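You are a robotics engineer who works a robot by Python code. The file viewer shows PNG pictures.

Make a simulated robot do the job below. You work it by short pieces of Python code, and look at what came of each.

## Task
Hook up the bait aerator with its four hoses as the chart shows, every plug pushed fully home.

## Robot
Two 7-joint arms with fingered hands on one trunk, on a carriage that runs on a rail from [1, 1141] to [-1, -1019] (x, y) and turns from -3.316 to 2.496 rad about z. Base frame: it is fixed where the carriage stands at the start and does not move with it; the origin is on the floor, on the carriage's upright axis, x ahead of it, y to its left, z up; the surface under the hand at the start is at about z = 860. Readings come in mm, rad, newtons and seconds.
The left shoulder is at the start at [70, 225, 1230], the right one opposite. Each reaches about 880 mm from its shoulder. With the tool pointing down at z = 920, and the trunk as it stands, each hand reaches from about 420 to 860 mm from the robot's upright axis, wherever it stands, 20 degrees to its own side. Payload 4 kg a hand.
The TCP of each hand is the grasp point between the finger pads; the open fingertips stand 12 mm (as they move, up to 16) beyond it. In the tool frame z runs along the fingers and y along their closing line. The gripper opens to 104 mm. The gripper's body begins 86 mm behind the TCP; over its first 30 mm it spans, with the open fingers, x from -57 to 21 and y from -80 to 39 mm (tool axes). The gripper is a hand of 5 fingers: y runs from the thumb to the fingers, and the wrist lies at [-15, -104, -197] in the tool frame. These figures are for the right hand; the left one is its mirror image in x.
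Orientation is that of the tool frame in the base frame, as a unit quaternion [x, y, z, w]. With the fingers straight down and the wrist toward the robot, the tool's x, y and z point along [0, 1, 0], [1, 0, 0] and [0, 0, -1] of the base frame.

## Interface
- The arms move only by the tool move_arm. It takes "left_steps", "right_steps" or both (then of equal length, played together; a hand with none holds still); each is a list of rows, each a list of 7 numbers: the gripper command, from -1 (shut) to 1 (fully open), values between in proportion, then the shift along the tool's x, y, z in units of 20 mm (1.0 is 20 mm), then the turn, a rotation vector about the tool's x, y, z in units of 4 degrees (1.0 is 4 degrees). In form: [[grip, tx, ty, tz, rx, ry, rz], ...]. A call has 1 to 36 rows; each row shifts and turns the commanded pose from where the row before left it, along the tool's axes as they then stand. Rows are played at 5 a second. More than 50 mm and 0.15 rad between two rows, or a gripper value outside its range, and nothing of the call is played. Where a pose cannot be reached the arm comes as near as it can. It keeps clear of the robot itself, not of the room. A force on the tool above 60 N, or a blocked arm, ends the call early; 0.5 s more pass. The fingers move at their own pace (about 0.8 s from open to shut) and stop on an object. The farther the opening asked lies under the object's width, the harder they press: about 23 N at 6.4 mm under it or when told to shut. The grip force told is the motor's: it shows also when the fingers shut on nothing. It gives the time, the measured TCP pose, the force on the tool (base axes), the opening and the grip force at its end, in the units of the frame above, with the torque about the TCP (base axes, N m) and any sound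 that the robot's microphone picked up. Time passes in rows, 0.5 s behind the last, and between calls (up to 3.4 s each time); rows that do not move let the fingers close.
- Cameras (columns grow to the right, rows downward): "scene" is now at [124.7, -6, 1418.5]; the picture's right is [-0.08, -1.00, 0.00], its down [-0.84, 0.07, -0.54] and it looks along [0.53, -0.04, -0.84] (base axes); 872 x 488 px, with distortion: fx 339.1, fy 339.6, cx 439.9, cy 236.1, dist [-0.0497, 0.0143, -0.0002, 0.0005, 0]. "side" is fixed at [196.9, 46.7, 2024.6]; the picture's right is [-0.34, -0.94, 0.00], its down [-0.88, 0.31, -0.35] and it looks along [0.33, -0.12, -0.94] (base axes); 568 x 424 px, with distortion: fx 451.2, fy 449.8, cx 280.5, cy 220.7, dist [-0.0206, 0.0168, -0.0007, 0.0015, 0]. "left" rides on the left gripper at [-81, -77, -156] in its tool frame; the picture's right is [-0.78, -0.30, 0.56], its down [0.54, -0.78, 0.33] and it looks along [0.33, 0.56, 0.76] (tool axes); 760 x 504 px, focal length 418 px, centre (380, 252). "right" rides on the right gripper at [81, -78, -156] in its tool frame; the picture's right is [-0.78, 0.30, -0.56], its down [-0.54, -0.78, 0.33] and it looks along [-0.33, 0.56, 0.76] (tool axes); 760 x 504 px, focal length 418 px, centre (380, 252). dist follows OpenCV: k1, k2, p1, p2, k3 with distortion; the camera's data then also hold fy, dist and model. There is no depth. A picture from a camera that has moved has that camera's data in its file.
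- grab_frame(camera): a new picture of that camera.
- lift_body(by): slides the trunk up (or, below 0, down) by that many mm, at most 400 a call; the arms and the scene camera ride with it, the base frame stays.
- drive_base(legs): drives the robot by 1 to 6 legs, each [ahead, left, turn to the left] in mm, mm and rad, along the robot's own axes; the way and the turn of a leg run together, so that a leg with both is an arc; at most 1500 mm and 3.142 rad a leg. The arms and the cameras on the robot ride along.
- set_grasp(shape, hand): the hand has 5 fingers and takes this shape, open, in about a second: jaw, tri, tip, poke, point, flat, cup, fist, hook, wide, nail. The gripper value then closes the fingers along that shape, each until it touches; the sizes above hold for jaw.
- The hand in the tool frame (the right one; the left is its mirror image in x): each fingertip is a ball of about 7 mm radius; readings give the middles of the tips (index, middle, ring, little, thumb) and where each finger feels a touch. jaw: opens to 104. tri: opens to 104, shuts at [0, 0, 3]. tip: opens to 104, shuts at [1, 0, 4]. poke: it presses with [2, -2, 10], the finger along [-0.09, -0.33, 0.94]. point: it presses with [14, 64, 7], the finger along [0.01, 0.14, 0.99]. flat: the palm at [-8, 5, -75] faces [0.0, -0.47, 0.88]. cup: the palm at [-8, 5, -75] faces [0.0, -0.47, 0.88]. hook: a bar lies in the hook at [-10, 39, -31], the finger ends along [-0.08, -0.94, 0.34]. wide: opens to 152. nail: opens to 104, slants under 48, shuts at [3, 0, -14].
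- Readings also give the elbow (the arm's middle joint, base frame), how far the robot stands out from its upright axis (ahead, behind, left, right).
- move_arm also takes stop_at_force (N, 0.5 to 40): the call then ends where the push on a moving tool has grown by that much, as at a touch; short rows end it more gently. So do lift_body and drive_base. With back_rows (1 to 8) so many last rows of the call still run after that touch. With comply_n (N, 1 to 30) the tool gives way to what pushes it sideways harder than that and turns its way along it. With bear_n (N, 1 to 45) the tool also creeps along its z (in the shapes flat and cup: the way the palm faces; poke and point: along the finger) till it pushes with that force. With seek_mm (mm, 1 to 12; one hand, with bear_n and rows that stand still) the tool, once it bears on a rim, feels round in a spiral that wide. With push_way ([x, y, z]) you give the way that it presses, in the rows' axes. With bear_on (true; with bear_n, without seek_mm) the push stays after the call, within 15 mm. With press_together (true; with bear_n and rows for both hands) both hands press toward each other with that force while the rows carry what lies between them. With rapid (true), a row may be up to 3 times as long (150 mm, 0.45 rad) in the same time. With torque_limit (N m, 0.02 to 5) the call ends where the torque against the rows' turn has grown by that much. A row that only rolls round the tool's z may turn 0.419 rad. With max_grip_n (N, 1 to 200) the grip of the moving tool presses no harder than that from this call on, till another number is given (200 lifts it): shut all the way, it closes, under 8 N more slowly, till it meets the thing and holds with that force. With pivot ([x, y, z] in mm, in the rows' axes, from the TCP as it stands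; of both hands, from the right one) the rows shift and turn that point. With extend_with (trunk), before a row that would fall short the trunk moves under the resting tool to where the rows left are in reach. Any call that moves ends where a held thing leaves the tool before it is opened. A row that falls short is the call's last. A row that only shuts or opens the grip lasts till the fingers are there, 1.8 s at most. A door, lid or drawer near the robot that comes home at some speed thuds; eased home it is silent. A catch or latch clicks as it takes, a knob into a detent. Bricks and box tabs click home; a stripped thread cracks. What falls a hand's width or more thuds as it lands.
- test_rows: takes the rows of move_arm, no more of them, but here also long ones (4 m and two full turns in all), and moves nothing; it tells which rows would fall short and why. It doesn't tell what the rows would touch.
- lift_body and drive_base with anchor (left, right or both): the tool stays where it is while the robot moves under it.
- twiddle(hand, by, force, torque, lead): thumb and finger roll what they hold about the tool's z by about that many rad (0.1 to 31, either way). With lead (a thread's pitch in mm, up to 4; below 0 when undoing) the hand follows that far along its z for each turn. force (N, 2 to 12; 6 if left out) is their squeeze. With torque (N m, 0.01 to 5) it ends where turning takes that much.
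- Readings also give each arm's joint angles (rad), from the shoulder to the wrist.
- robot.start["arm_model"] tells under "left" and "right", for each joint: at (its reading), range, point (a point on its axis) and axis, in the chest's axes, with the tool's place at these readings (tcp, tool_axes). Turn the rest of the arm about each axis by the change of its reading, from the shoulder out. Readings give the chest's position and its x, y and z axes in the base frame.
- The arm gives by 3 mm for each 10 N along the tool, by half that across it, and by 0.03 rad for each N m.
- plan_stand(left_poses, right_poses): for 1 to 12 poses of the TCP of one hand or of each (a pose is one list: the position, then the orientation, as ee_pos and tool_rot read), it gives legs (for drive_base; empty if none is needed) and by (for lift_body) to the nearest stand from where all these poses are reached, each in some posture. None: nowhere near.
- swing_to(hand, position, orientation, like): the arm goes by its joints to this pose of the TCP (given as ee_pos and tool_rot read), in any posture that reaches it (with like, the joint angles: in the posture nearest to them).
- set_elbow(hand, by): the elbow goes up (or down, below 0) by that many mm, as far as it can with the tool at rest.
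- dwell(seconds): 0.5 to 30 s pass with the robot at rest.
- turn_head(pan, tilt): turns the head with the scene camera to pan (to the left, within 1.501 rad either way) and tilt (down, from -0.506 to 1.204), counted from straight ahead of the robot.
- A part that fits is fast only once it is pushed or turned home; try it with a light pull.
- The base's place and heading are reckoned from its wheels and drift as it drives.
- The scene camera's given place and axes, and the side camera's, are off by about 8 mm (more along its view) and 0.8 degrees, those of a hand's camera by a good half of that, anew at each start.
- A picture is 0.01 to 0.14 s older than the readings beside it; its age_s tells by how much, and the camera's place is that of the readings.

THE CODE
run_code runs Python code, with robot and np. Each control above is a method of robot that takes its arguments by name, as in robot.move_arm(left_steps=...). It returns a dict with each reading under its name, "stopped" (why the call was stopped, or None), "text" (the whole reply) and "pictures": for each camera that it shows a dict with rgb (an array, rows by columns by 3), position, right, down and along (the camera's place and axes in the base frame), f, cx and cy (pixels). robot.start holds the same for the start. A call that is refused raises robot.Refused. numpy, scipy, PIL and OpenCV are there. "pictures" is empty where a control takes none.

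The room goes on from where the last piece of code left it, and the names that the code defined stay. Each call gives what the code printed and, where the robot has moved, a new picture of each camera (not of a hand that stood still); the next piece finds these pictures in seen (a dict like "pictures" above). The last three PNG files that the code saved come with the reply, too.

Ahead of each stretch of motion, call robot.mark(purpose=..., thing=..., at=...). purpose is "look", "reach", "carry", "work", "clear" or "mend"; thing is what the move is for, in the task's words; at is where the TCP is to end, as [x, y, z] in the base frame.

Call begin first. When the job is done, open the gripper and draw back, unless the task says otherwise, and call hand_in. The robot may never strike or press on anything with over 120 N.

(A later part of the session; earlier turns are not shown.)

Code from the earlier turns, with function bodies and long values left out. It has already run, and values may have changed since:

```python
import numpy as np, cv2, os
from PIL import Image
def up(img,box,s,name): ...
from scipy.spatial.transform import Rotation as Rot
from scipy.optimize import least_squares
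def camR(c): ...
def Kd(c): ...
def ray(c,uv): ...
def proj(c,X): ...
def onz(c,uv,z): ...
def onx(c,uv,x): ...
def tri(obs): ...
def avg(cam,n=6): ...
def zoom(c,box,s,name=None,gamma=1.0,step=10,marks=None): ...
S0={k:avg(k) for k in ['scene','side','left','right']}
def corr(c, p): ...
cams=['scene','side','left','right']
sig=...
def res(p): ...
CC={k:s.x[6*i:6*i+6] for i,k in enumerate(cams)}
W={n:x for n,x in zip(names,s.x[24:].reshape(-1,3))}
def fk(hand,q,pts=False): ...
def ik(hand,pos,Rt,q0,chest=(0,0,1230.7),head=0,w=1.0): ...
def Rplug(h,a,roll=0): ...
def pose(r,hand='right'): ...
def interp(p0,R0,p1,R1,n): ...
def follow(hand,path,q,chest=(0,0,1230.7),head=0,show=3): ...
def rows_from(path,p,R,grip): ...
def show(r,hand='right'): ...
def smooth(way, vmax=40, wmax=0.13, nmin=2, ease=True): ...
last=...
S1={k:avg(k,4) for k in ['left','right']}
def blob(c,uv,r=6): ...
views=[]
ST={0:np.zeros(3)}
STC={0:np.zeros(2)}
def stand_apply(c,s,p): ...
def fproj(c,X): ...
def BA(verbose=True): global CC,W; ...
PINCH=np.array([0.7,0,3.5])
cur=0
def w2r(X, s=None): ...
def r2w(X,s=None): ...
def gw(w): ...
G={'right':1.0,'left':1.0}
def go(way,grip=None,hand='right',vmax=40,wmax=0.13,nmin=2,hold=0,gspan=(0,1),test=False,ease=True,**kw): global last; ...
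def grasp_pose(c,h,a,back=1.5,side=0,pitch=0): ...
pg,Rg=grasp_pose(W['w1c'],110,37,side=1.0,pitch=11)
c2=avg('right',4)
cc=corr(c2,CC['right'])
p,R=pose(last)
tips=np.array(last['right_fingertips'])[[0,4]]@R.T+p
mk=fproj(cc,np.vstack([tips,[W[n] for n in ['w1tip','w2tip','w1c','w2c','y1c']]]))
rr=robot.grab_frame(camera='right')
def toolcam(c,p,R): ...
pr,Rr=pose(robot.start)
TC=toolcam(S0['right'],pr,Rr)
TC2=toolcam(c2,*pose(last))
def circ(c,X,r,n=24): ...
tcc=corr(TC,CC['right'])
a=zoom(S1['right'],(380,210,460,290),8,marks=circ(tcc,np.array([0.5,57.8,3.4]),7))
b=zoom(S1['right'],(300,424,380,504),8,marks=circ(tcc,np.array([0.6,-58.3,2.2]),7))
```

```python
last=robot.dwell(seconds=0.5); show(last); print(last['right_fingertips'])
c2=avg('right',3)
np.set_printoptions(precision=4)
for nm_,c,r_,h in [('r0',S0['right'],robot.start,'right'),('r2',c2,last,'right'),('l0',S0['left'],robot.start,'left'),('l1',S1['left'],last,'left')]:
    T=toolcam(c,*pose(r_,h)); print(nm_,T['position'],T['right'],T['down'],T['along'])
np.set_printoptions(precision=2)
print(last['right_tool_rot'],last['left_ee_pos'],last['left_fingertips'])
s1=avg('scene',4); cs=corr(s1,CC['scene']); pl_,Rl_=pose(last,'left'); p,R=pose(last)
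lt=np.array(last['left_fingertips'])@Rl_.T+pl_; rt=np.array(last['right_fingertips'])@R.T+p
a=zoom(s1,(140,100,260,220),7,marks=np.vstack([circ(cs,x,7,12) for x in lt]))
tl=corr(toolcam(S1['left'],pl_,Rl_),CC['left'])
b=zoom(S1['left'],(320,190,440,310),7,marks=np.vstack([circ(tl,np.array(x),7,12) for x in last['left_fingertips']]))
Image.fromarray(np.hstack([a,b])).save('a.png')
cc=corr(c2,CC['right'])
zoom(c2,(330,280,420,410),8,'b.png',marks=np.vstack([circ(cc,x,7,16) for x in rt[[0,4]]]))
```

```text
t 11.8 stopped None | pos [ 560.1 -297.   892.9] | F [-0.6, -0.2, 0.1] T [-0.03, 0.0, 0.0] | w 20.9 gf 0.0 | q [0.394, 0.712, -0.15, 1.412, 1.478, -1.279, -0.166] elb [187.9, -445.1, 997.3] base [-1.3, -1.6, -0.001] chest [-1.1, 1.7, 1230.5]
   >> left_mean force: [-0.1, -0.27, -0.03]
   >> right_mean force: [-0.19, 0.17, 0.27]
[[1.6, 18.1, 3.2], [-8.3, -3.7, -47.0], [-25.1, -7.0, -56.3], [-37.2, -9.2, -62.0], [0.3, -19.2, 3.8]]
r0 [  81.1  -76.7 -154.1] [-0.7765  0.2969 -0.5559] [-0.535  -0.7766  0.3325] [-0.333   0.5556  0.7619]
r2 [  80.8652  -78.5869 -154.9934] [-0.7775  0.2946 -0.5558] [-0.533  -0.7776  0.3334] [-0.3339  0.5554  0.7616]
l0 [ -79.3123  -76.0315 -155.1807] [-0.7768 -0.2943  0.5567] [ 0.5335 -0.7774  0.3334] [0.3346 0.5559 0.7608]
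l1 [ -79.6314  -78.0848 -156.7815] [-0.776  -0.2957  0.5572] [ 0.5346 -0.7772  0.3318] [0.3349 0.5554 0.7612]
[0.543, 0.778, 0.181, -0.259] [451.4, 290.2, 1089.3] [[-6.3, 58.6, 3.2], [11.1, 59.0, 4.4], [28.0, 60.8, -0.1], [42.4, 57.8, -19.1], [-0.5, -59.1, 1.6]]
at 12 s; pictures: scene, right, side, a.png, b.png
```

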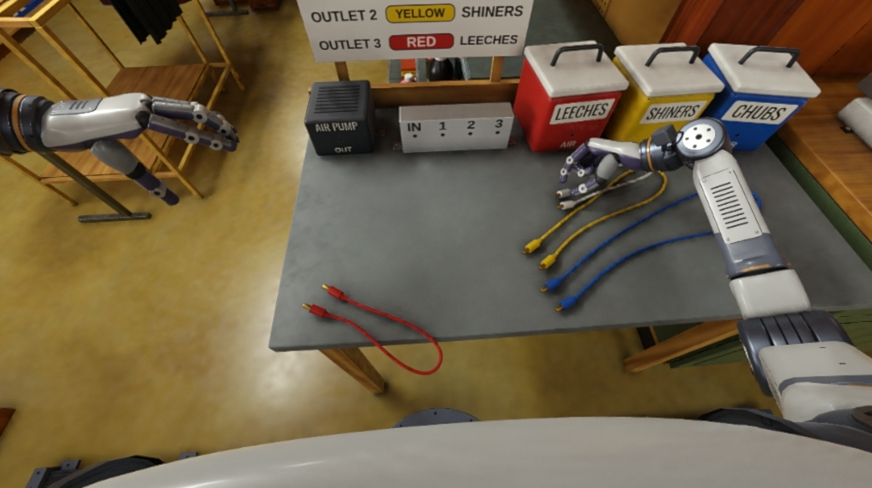

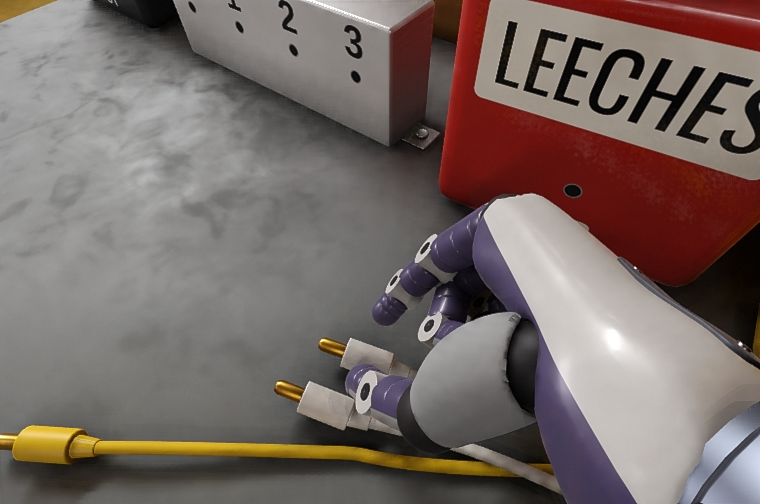

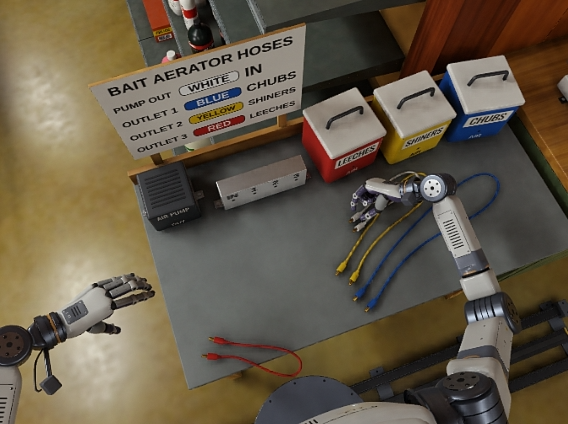

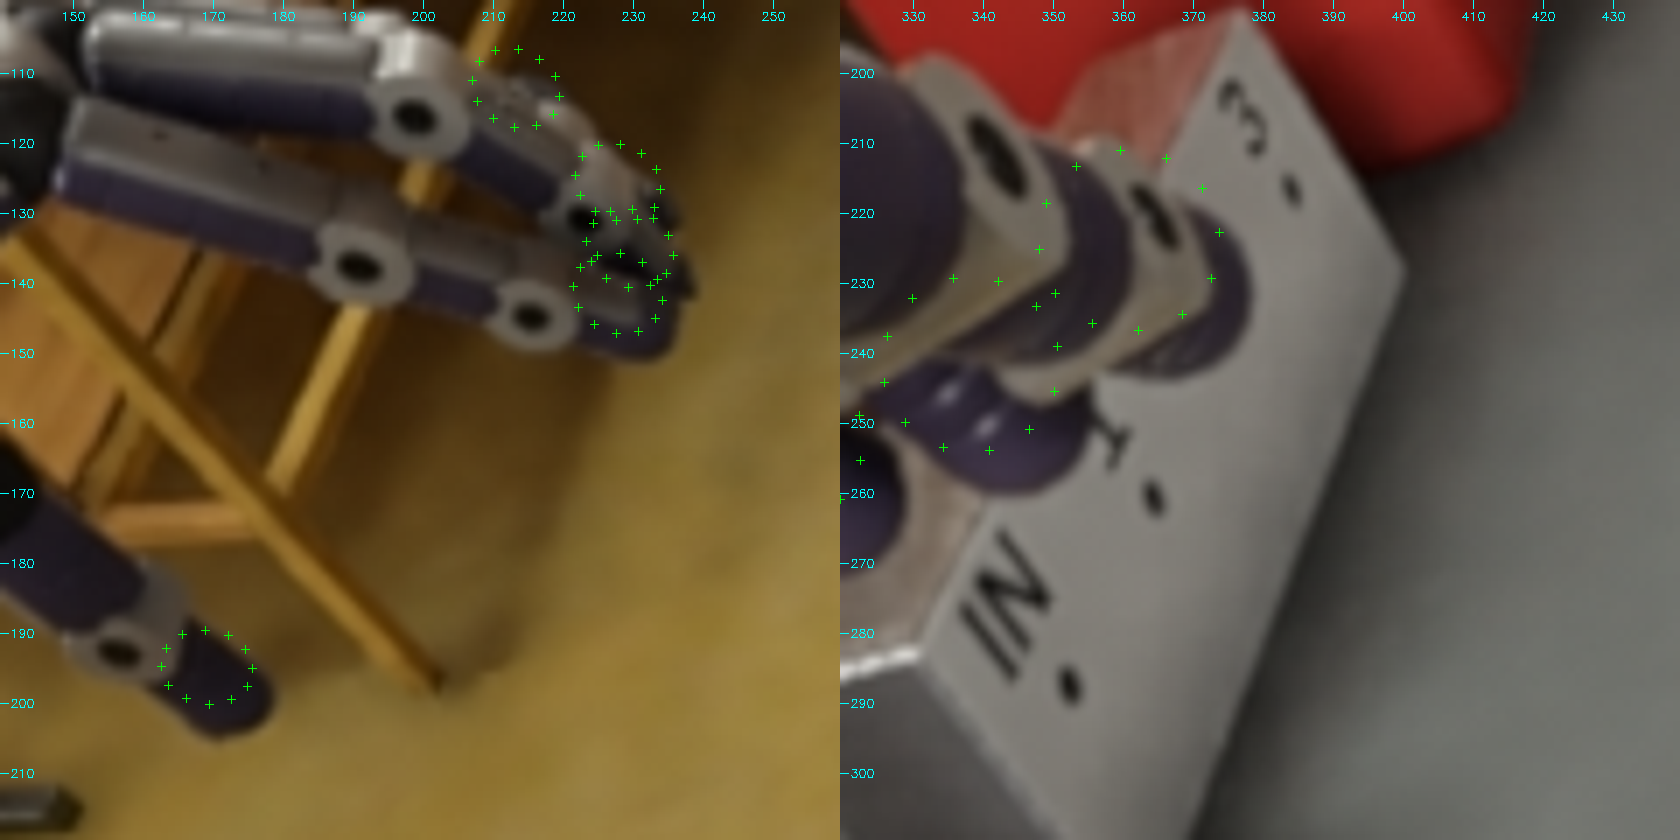

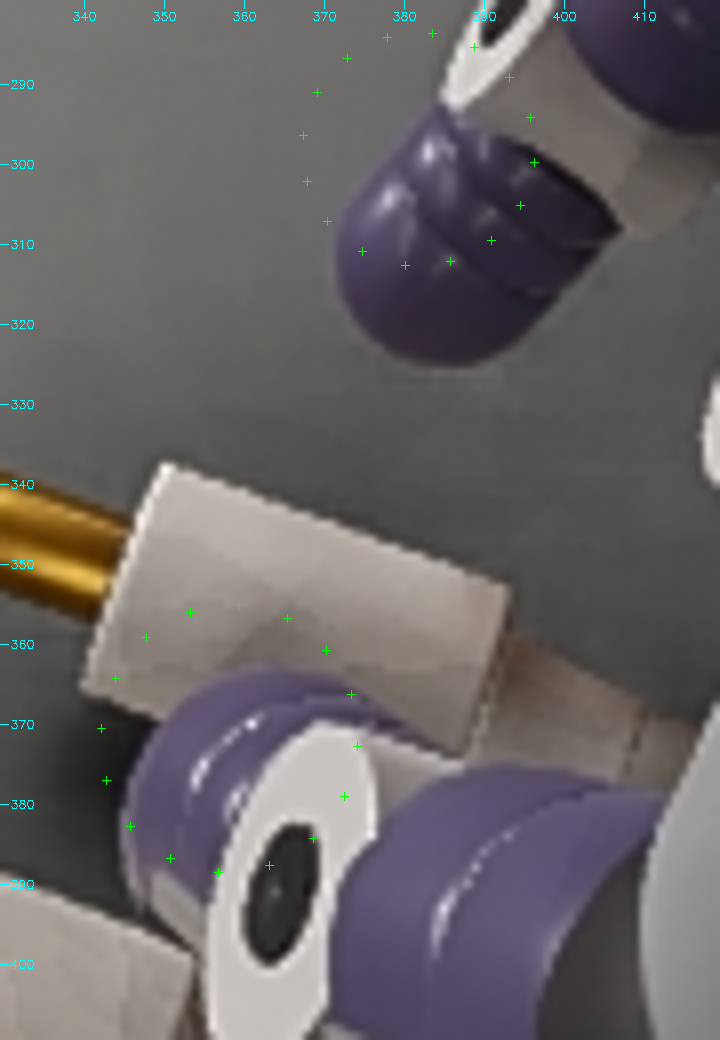

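```python
def nomcam(sx):
    x=np.array([-0.777,0.2957,-0.5558]);y=np.array([-0.534,-0.7771,0.333]);z=np.array([-0.3335,0.5555,0.7617])
    p=np.array([81,-77.7,-155.6]); m=np.array([sx,1,1])
    return dict(position=p*m,right=x*m*sx,down=y*m,along=z*m,f=417.7,cx=380.,cy=252.)
NR,NL=nomcam(1),nomcam(-1)
known=[('right',NR,[0.8,58.4,3.3],(408.7,245.7),(1.5,1.5)),('right',NR,[0.3,-58.8,2],(330,484),(2.5,6)),
       ('right',NR,[1.0,17.3,3.0],(385,312),(1.7,2)),('right',NR,[0.2,-18.3,3.0],(361,379.5),(2,2.5)),
       ('left',NL,[-6.1,58.8,3.2],(365.8,231.3),(1.5,1.5)),('left',NL,[11,59,4],(343.5,247.7),(1.5,1.5)),
       ('scene',s1,lt[0],(230.6,145.8),(1,1)),('scene',s1,lt[4],(172.3,199.8),(1,1))]
cc=corr(c2,CC['right'])
o={n:blob(c2,fproj(cc,W[n])[0]-[1,1],8) for n in ['1','2','3']}; o['LEE']=blob(c2,(572.6,190.3),12); print(o)
o.update(mBRF=(389.6,146.5),mTRF=(390.2,30.7),mBLF=(193.4,51.5),w1tip=(318.2,343),w2tip=(274.3,386.3),w1c=(366.5,360.2),w2c=(324.6,405.4))
views.append(dict(cam='right',c=c2,obs=o,stand=0))
import inspect
def BA(verbose=True):
    global W,CC
    cnt={}
    for v in views:
        for n in v['obs']: cnt[n]=cnt.get(n,0)+1
    nm=[n for n in cnt if cnt[n]>=2]; ix={n:i for i,n in enumerate(nm)}
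    for n in nm:
        if n not in W: W[n]=tri([(corr(v['c'],CC[v['cam']]),v['obs'][n]) for v in views if n in v['obs']])[0]
    sts=sorted(ST); nv=len(views)
    x0=np.r_[np.concatenate([CC[k] for k in cams]),np.concatenate([ST[s] for s in sts]),np.concatenate([v.get('d',np.zeros(6)) for v in views]),np.concatenate([W[n] for n in nm])]
    a=24;b=a+3*len(sts);cI=b+6*nv
    vs=np.array([.6,.6,.6,.0016,.0016,.0016])
    def camof(p,j):
        v=views[j]; i=cams.index(v['cam']); c=corr(v['c'],p[6*i:6*i+6]+p[b+6*j:b+6*j+6])
        if v['cam']!='side': si=sts.index(v['stand']); c=stand_apply(c,v['stand'],p[a+3*si:a+3*si+3])
        return c
    def f(p):
        X=p[cI:].reshape(-1,3); r=[]
        for j,v in enumerate(views):
            ns=[n for n in v['obs'] if n in ix]
            sg=np.array([0.25 if n in ('IN','1','2','3','OUT','LEE','SHI','CHU') else 0.7 for n in ns])[:,None]
            r.append(((fproj(camof(p,j),X[[ix[n] for n in ns]])-np.array([v['obs'][n] for n in ns]))/sg).ravel())
            r.append(p[b+6*j:b+6*j+6]/vs)
        for k,c,Xk,uv,sg in known:
            i=cams.index(k); r.append((fproj(corr(c,p[6*i:6*i+6]),np.array(Xk))[0]-uv)/sg)
        for i,k in enumerate(cams): r.append(p[6*i:6*i+6]/sig[k])
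        for i,s_ in enumerate(sts): r.append(p[a+3*i:a+3*i+3]/([.01,.01,1e-5] if s_==0 else [3,8,.008]))
        zs=np.array([X[ix[n],2] for n in ('IN','1','2','3','OUT')]); r.append((zs-zs.mean())/0.1)
        H=np.array([X[ix[n]] for n in ('IN','1','2','3')]); r.append(np.diff(H,2,axis=0).ravel()/0.1)
        zs=np.array([X[ix[n],2] for n in ('LEE','SHI','CHU')]); r.append((zs-zs.mean())/0.2)
        return np.concatenate(r)
    def rho(z):
        out=np.empty((3,len(z))); t=1+z/4; out[0]=8*(t**.5-1); out[1]=t**-.5; out[2]=-t**-1.5/8; return out
    s=least_squares(f,x0,x_scale='jac',loss=rho,max_nfev=25); p=s.x
    CC={k:p[6*i:6*i+6] for i,k in enumerate(cams)}
    for i,s_ in enumerate(sts): ST[s_]=p[a+3*i:a+3*i+3]
    for j,v in enumerate(views): v['d']=p[b+6*j:b+6*j+6]; v['cc']=camof(p,j)
    for n in nm: W[n]=p[cI+3*ix[n]:cI+3*ix[n]+3]
    if verbose:
        for k in cams: print(k,CC[k][:3],np.degrees(CC[k][3:]))
        print('stands',{s_:(ST[s_]*[1,1,57.3]).round(2).tolist() for s_ in sts})
        for v in views:
            e=[np.linalg.norm(fproj(v['cc'],W[n])[0]-uv) for n,uv in v['obs'].items() if n in ix]
            print(v['cam'],'rms %.2f max %.2f'%(np.sqrt(np.mean(np.square(e))),max(e)),v['d'][:3],np.degrees(v['d'][3:]))
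        print('known',[(k,(fproj(corr(c,CC[k]),np.array(Xk))[0]-uv).round(1).tolist()) for k,c,Xk,uv,sg in known])
BA()
for n in W: print(n,W[n])
for p in ['w1','w2','y1','y2','b1','b2','r1','r2']:
    d=W[p+'tip']-W[p+'c']; print(p,np.linalg.norm(d).round(1),np.degrees(np.arctan2(d[1],d[0])).round(1),np.degrees(np.arcsin(d[2]/np.linalg.norm(d))).round(1))
```

```text
{'1': (239.05, 26.75), '2': (293.09, 49.81), '3': (355.26, 76.32), 'LEE': (572.26, 190.26)}
scene [-4.08  0.13  9.77] [-0.37 -0.21 -0.65]
side [ 1.63 -1.55  5.5 ] [ 0.11 -0.45  0.31]
left [-2.96 -2.46 -4.12] [-0.28  0.11  0.24]
right [-0.43 -6.88 -2.14] [-0.    0.07 -0.06]
stands {0: [-0.0, 0.0, 0.0]}
scene rms 0.30 max 0.70 [0.2  0.06 0.23] [-0.03  0.07 -0.03]
side rms 0.37 max 0.80 [ 0.02 -0.02  0.03] [ 0.   -0.02  0.01]
left rms 0.29 max 0.53 [ 0.1   0.24 -0.24] [-0.02  0.02  0.04]
right rms 0.29 max 0.79 [ 0.16  0.25 -0.88] [-0.02  0.    0.01]
right rms 0.20 max 0.40 [ 0.08 -0.28 -0.01] [0.03 0.03 0.01]
left rms 0.37 max 0.86 [0.07 0.06 0.19] [-0.05  0.02 -0.02]
right rms 0.21 max 0.39 [ 0.07 -0.3   0.77] [ 0.    0.01 -0.03]
known [('right', [-2.0, 0.5]), ('right', [-0.2, -2.3]), ('right', [-0.4, -1.0]), ('right', [1.5, 1.9]), ('left', [-0.3, -1.1]), ('left', [-0.7, -0.3]), ('scene', [-0.4, 0.3]), ('scene', [-0.6, -0.5])]
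IN [700.99  11.37 908.51]
1 [700.91 -48.65 908.51]
2 [ 700.83 -108.68  908.49]
3 [ 700.74 -168.7   908.48]
OUT [700.84 170.74 908.5 ]
LEE [ 685.52 -330.89  907.46]
SHI [ 675.62 -523.57  907.5 ]
CHU [ 667.67 -710.6   907.48]
mTRF [ 703.03 -196.97  946.64]
mTRR [ 748.49 -197.98  947.95]
mBRF [ 701.78 -197.32  860.36]
mBLF [701.92  39.97 860.07]
mTLR [750.46  40.98 947.49]
w1tip [ 547.78 -266.72  873.04]
w2tip [ 518.65 -265.38  874.24]
y1tip [ 423.31 -178.34  868.48]
y2tip [ 387.16 -200.08  872.35]
b1tip [ 346.51 -194.91  868.79]
b2tip [ 310.54 -212.13  868.99]
r1tip [380.59 181.94 870.  ]
r2tip [345.34 209.46 875.16]
w1c [ 556.65 -290.57  867.96]
w2c [ 526.94 -288.99  869.08]
y1c [ 437.38 -198.7   866.7 ]
y2c [ 402.62 -219.76  867.25]
b1c [ 358.04 -217.23  866.14]
b2c [ 322.16 -234.32  865.72]
r1c [368.15 160.29 865.96]
r2c [336.66 186.59 867.18]
hL1 [ 757.97 -272.93 1026.44]
hL2 [ 769.93 -371.69 1026.7 ]
hS1 [ 751.45 -469.29 1025.98]
hS2 [ 756.99 -567.24 1026.98]
tabFL [283.   265.86 848.01]
w1 25.9 110.4 11.3
w2 25.5 109.4 11.7
y1 24.8 124.7 4.1
y2 25.5 128.1 11.5
b1 25.3 117.3 6.0
b2 25.3 117.6 7.4
r1 25.3 60.1 9.2
r2 25.7 69.2 18.1
at 12 s; pictures: none, as the robot has not moved
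```

```python
PINCH=np.array([0.6,-0.3,3.0])
def meas(r,hand='right'):
    p,R=pose(r,hand); c=r.get('pictures',{}).get(hand)
    if c is None: c=robot.grab_frame(camera=hand)['pictures'][hand]
    N=NR if hand=='right' else NL
    Rc=camR(c).T@np.linalg.inv(camR(N).T); Rc=Rot.from_matrix(Rc).as_matrix()
    Rm=Rot.from_matrix(np.array([R,Rc])).mean().as_matrix()
    return (p+np.array(c['position'])-Rm@N['position'])/2,Rm
CMD={'right':(np.array([559.3,-297.6,892.3]),Rplug(110,37))}
def go(way,grip=None,hand='right',vmax=40,wmax=0.13,nmin=2,hold=0,gspan=(0,1),test=False,ease=True,**kw):
    global last
    p,R=CMD[hand]; way=[(np.array(a,float),b) for a,b in way]; path=smooth([(p,R)]+way,vmax,wmax,nmin,ease)
    n=len(path); g0=G[hand]; g1=g0 if grip is None else grip
    gs=g0+(g1-g0)*np.clip((np.arange(1,n+1)/n-gspan[0])/(gspan[1]-gspan[0]),0,1)
    rows=rows_from(path,p,R,gs)+[[g1,0,0,0,0,0,0]]*hold
    t=robot.test_rows(**{hand+'_steps':rows})
    if test or 'every row is in reach' not in t['text']:
        print(len(rows),'rows:',t['text']); return None
    last=robot.move_arm(**{hand+'_steps':rows},**kw); G[hand]=g1; show(last,hand)
    p,R=meas(last,hand); print('   meas',p.round(1),'err',(p-way[-1][0]).round(1),np.degrees(Rot.from_matrix(R@way[-1][1].T).as_rotvec()).round(2))
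    CMD[hand]=way[-1] if last['stopped'] is None else (p,R)
    return last
def grip(g,n=1,hand='right',**kw):
    global last
    last=robot.move_arm(**{hand+'_steps':[[g,0,0,0,0,0,0]]*n},**kw); G[hand]=g; show(last,hand); print('   tips',last[hand+'_fingertips'][0],last[hand+'_fingertips'][4])
pg,Rg=grasp_pose(W['w1c'],110.4,37,side=0.8,pitch=11)
print(pg)
robot.mark(purpose='reach',thing='white hose plug',at=pg.tolist())
r=go([(pg+[0,0,14],Rg),(pg,Rg)],vmax=6,stop_at_force=6)
if r and r['stopped'] is None: grip(-1)
```

```text
[ 558.99 -293.71  869.71]
t 13.4 stopped None | pos [ 558.  -295.   871.7] | F [-0.8, -0.8, 3.6] T [0.0, 0.07, 0.01] | w 22.6 gf 0.1 | q [0.389, 0.689, -0.161, 1.367, 1.475, -1.262, -0.216] elb [192.9, -438.9, 992.9] base [-1.3, -1.6, -0.001] chest [-1.7, 1.8, 1230.7]
   >> right_touch: [[-5.5, 19.1, 11.3], -, -, -, [-5.1, -21.1, 10.2]]
   >> right joints allow a turn about the tool's z of: [2.967, -1.222]
   meas [ 559.  -295.1  871.9] err [ 0.  -1.4  2.2] [-0.12 -0.15  0.12]
t 14.2 stopped None | pos [ 558.4 -294.7  872. ] | F [-0.4, -1.0, 3.4] T [-0.01, 0.05, 0.0] | w 8.0 gf 15.5 | q [0.389, 0.689, -0.161, 1.368, 1.475, -1.262, -0.218] elb [188.9, -438.9, 991.6] base [-1.3, -1.6, -0.001] chest [-1.6, 1.9, 1230.6]
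   >> left_mean force: [0.02, 0.0, -0.06]
   >> right_mean force: [-0.3, -0.62, 4.21]
   >> right_touch: [[-1.0, 9.9, 7.6], -, -, -, [-2.4, -13.2, 9.3]]
   >> right joints allow a turn about the tool's z of: [2.967, -1.222]
   tips [1.5, 12.0, 4.7] [0.8, -14.1, 3.1]
at 14 s; pictures: scene, right, side
```

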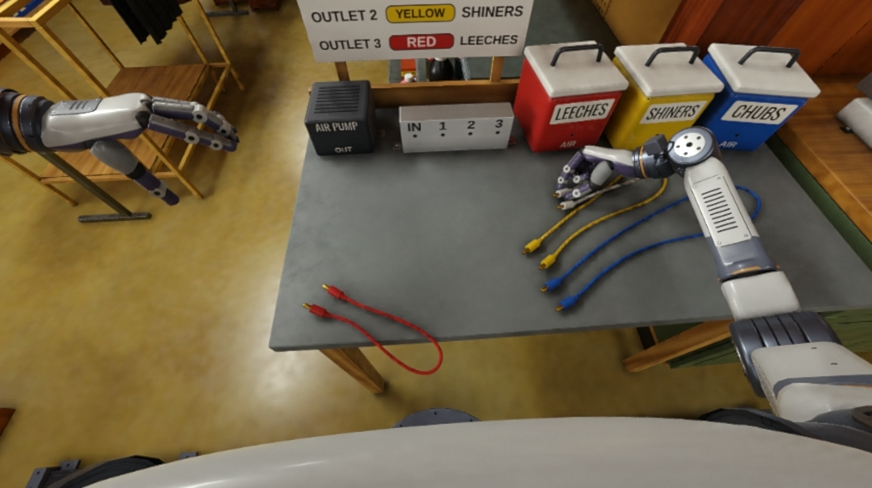

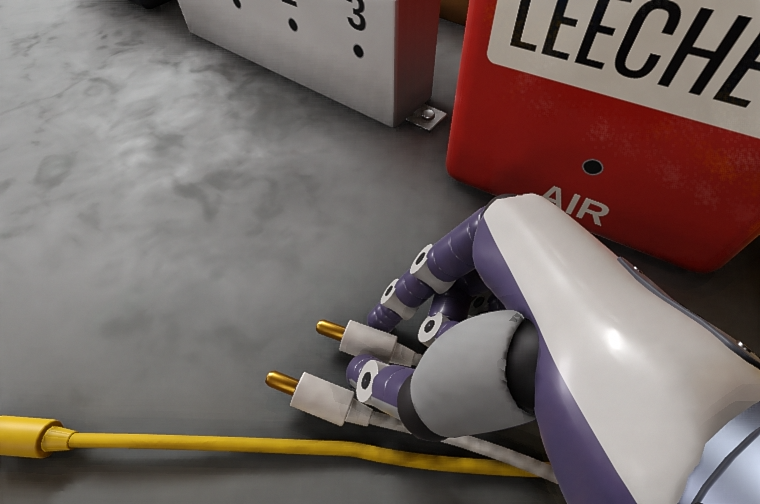

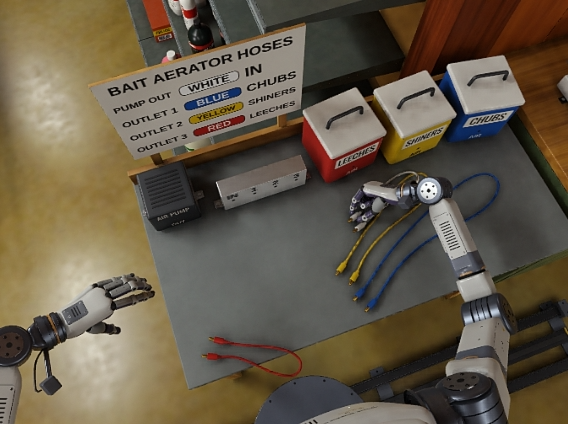

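```python
robot.mark(purpose='carry',thing='white hose plug to IN',at=[660,11,910])
go([(pg+[-4,12,45],Rg)],vmax=14)
print(last['right_fingertips'])
c3=avg('right',3); zoom(c3,(300,280,440,410),9,'a.png')
```

```text
t 15.7 stopped None | pos [ 555.  -282.2  916.1] | F [-0.1, -1.3, 0.1] T [0.01, -0.03, -0.02] | w 8.3 gf 10.2 | q [0.401, 0.723, -0.154, 1.492, 1.468, -1.295, -0.087] elb [189.7, -447.0, 1002.2] base [-1.3, -1.6, -0.001] chest [-1.0, 1.7, 1230.5]
   >> right_touch: [[0.9, 6.8, 3.7], -, -, -, [0.1, -8.4, 4.2]]
   >> right joints allow a turn about the tool's z of: [2.967, -1.396]
   meas [ 555.7 -281.6  914.6] err [ 0.7  0.1 -0.1] [-0.08 -0.06  0.19]
[[1.3, 10.9, 3.9], [-8.5, -2.0, -57.8], [-25.1, -5.3, -65.6], [-37.7, -6.6, -70.0], [-0.3, -13.5, 3.2]]
at 16 s; pictures: scene, right, side, a.png
```

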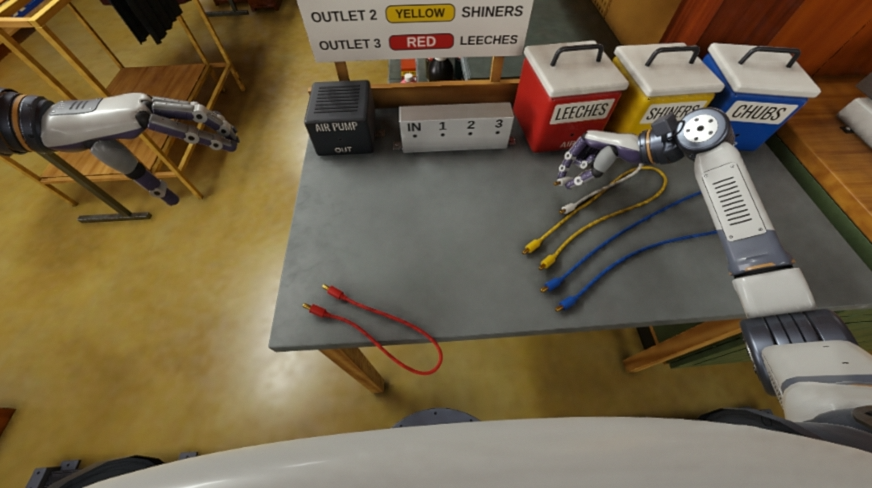

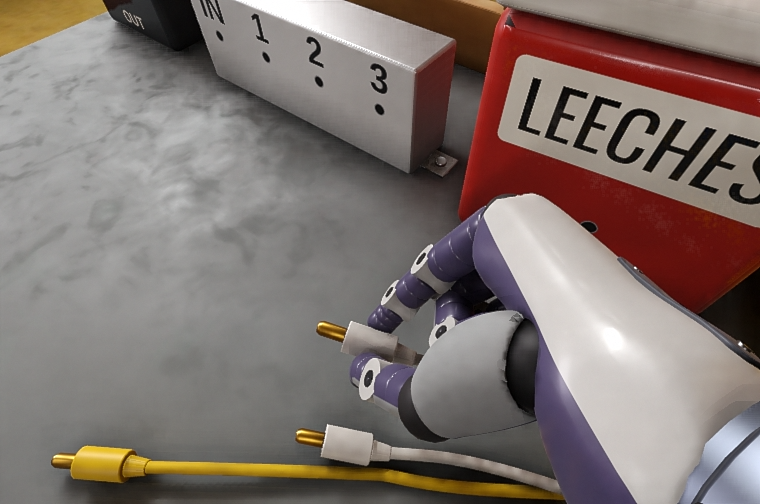

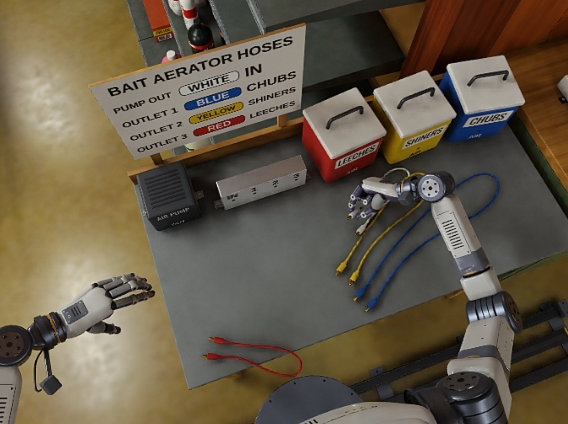

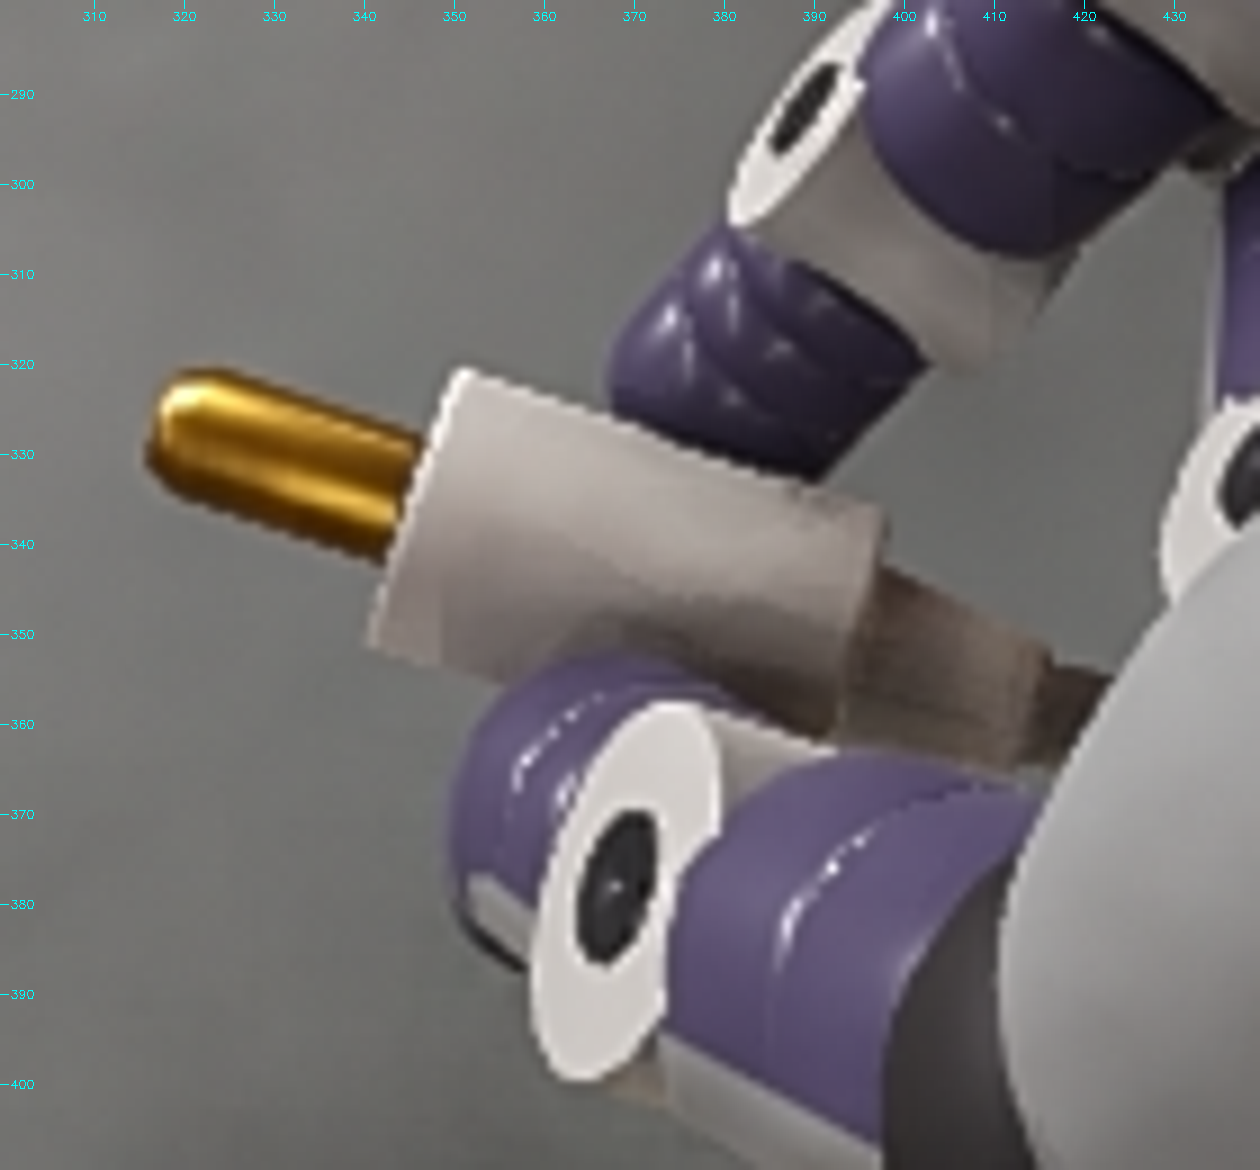

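```python
def test(way,hand='right',g=-1):
    p,R=CMD[hand]; path=[]
    for a,b in way:
        path+=interp(p,R,np.array(a,float),b,3); p,R=path[-1]
    t=robot.test_rows(**{hand+'_steps':rows_from(path,*CMD[hand],g)}); return t['text'].split('\n')[0]
for yb in [260,300,340]:
    o=np.array([0,yb,0])
    way=[([600,11,930]-o,Rplug(0,23)),([690,11,910]-o,Rplug(0,23)),([600,171,930]-o,Rplug(0,23)),([690,171,910]-o,Rplug(0,23)),([400,170,950]-o,Rplug(65,37)),([335,183,872]-o,Rplug(69,40)),([500,0,950]-o,Rplug(30,30)),([690,-169,910]-o,Rplug(0,23)),([675,-331,910]-o,Rplug(7,23))]
    print(yb,test(way))
```

```text
260 right hand would fall short: row 15, 16, 17 (row 15: joint 4 at its end (1 is at the shoulder); short by 16.0 mm and 0.052 rad; another posture of the arm reaches the last pose; with extend_with the robot looks for a place from which the rows are in reach)
300 right hand would fall short: row 15, 16, 17, 18, 19 (row 15: joint 4 at its end (1 is at the shoulder); short by 27.0 mm and 0.105 rad; another posture of the arm reaches the last pose; with extend_with the robot looks for a place from which the rows are in reach)
340 right hand would fall short: row 15, 16, 17, 18, 19 (row 15: joint 4 at its end (1 is at the shoulder); short by 30.0 mm and 0.105 rad; another posture of the arm reaches the last pose; with extend_with the robot looks for a place from which the rows are in reach)
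at 16 s; pictures: scene, side
```

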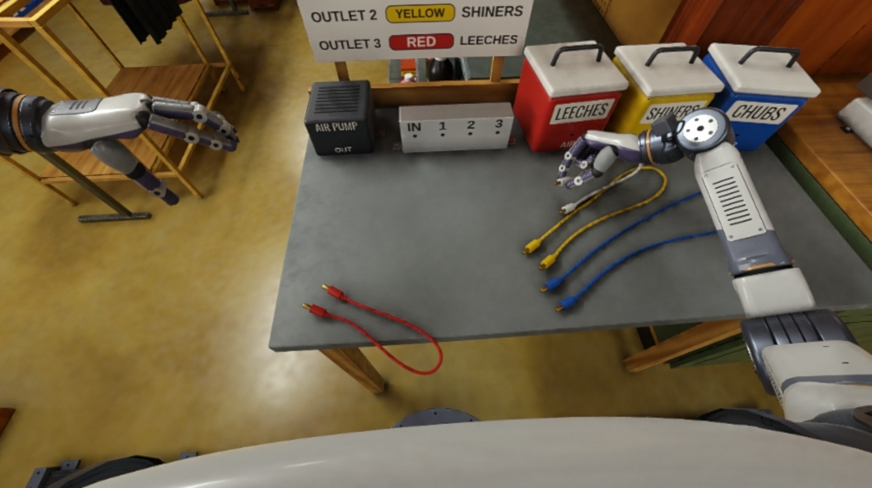

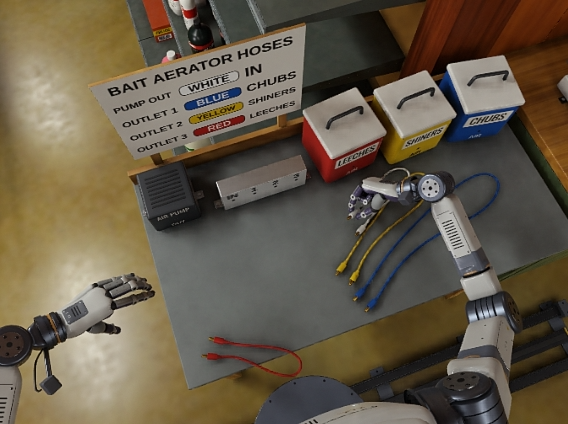

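```python
views.append(dict(cam='right',c=c3,obs={n:blob(c3,fproj(corr(c3,CC['right']),W[n])[0],8) for n in ['IN','1','2','3']},stand=0))
def drive(dy,dh=0):
    global last,cur
    b0=np.array(last['robot x, y, heading'])
    last=robot.drive_base(legs=[[0,dy,dh]]); show(last)
    b1=np.array(last['robot x, y, heading'])
    new=max(ST)+1; ST[new]=ST[cur].copy(); STC[new]=b1[:2].copy(); cur=new
    Rz=Rot.from_euler('z',b1[2]-b0[2]).as_matrix(); p,R=CMD['right']
    CMD['right']=(Rz@(p-np.r_[b0[:2],0])+np.r_[b1[:2],0],Rz@R)
    pm,Rm=meas(last); print('cmd',CMD['right'][0],'meas',pm)
robot.mark(purpose='carry',thing='white hose plug to IN',at=[555,8,915])
drive(290)
```

```text
t 18.1 stopped None | pos [555.   10.  914.9] | F [-0.1, -0.2, 0.1] T [0.03, 0.05, 0.05] | w 8.2 gf 10.0 | q [0.401, 0.723, -0.154, 1.491, 1.468, -1.295, -0.087] elb [189.9, -152.0, 999.6] base [-5.5, 295.1, 0.001] chest [-1.0, 291.3, 1230.3]
   >> right_touch: [[0.8, 6.6, 4.4], -, -, -, [0.7, -7.6, 3.4]]
cmd [551.35  16.1  914.71] meas [555.5   11.   913.71]
at 18 s; pictures: scene, right, left, side
```

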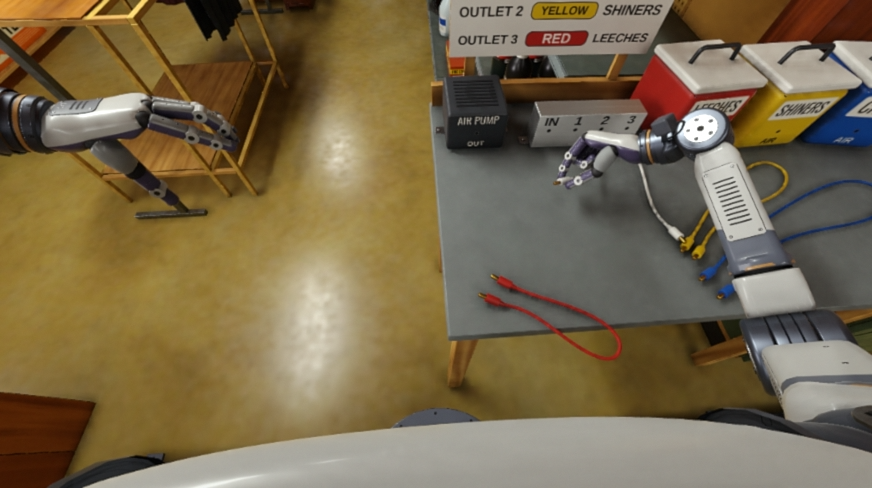

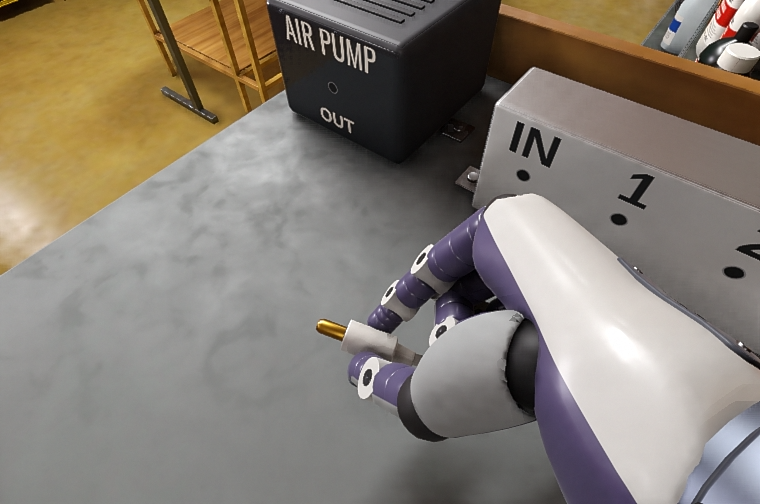

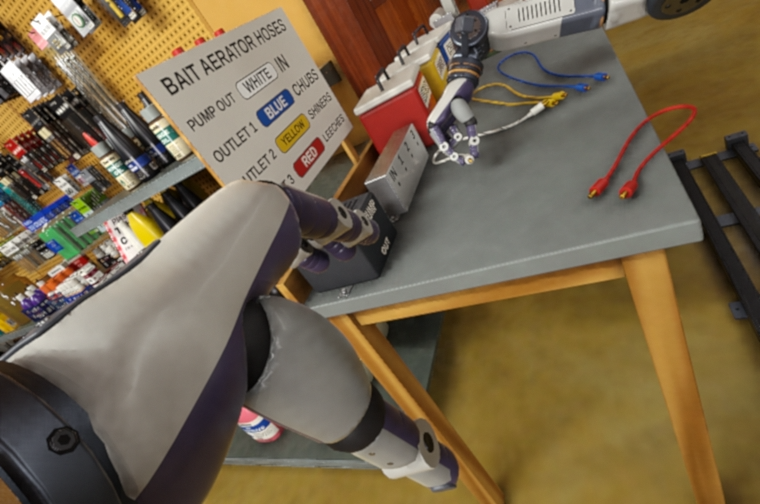

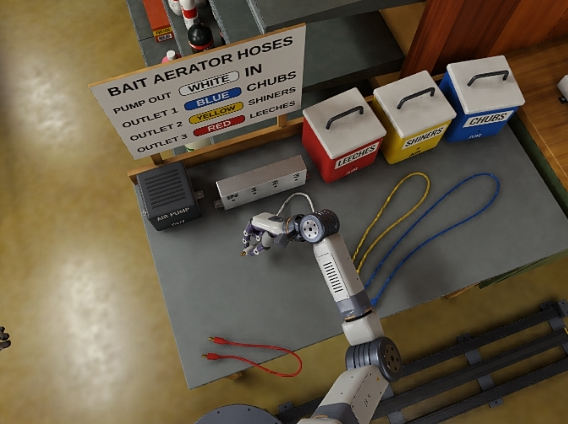

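```python
CMD['right']=(np.array([555.2,9.3,914.5]),Rplug(110.4,37))
def drive(dy,dh=0):
    global last,cur
    c0=np.array(last['chest position'])
    last=robot.drive_base(legs=[[0,dy,dh]]); show(last)
    c1=np.array(last['chest position'])
    new=max(ST)+1; ST[new]=ST[cur].copy(); STC[new]=c1[:2].copy(); cur=new
    p,R=CMD['right']; pm,Rm=meas(last); pc=p+np.r_[(c1-c0)[:2],0]
    print('cmd',pc,'meas',pm); CMD['right']=((pc*2+pm)/3,R)
def wcam(c,cam,s=None):
    s=cur if s is None else s
    d=corr(c,CC[cam]); return d if cam=='side' else stand_apply(d,s,ST[s])
c4=avg('right',3); s4=avg('scene',4); l4=avg('left',3)
for c,k,ns in [(c4,'right',['OUT','IN','1','2']),(s4,'scene',['OUT','IN','1','2','3','SHI']),(l4,'left',['IN','1','2','3'])]:
    print(k,{n:fproj(wcam(c,k),W[n])[0].round(1).tolist() for n in ns})
print([blob(c4,uv,r) for uv,r in [((333,88),8),((523,175),10),((619,219),12),((733,272),14)]])
print([blob(s4,uv,4) for uv in [(549.5,130.5),(576,130),(602,129),(626,128.5),(775,132)]])
zoom(c4,(310,65,360,110),12,'a.png',gamma=.7)
zoom(s4,(430,100,790,310),4,'b.png',gamma=.7,step=20)
zoom(l4,(360,100,580,230),7,'c.png')
```

```text
right {'OUT': [333.2, 87.9], 'IN': [524.6, 175.4], '1': [621.5, 219.9], '2': [738.8, 273.8]}
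scene {'OUT': [477.1, 133.1], 'IN': [549.0, 130.3], '1': [575.5, 129.4], '2': [601.7, 128.6], '3': [627.4, 127.8], 'SHI': [779.1, 131.0]}
left {'IN': [398.3, 184.1], '1': [405.0, 169.2], '2': [411.1, 155.8], '3': [416.7, 143.6]}
[(332.73, 87.38), (523.12, 175.07), (618.8, 219.19), (733.99, 272.31)]
[(548.51, 130.26), (574.84, 129.42), (600.89, 128.59), (626.47, 127.94), (777.65, 131.11)]
at 19 s; pictures: a.png, b.png, c.png
```

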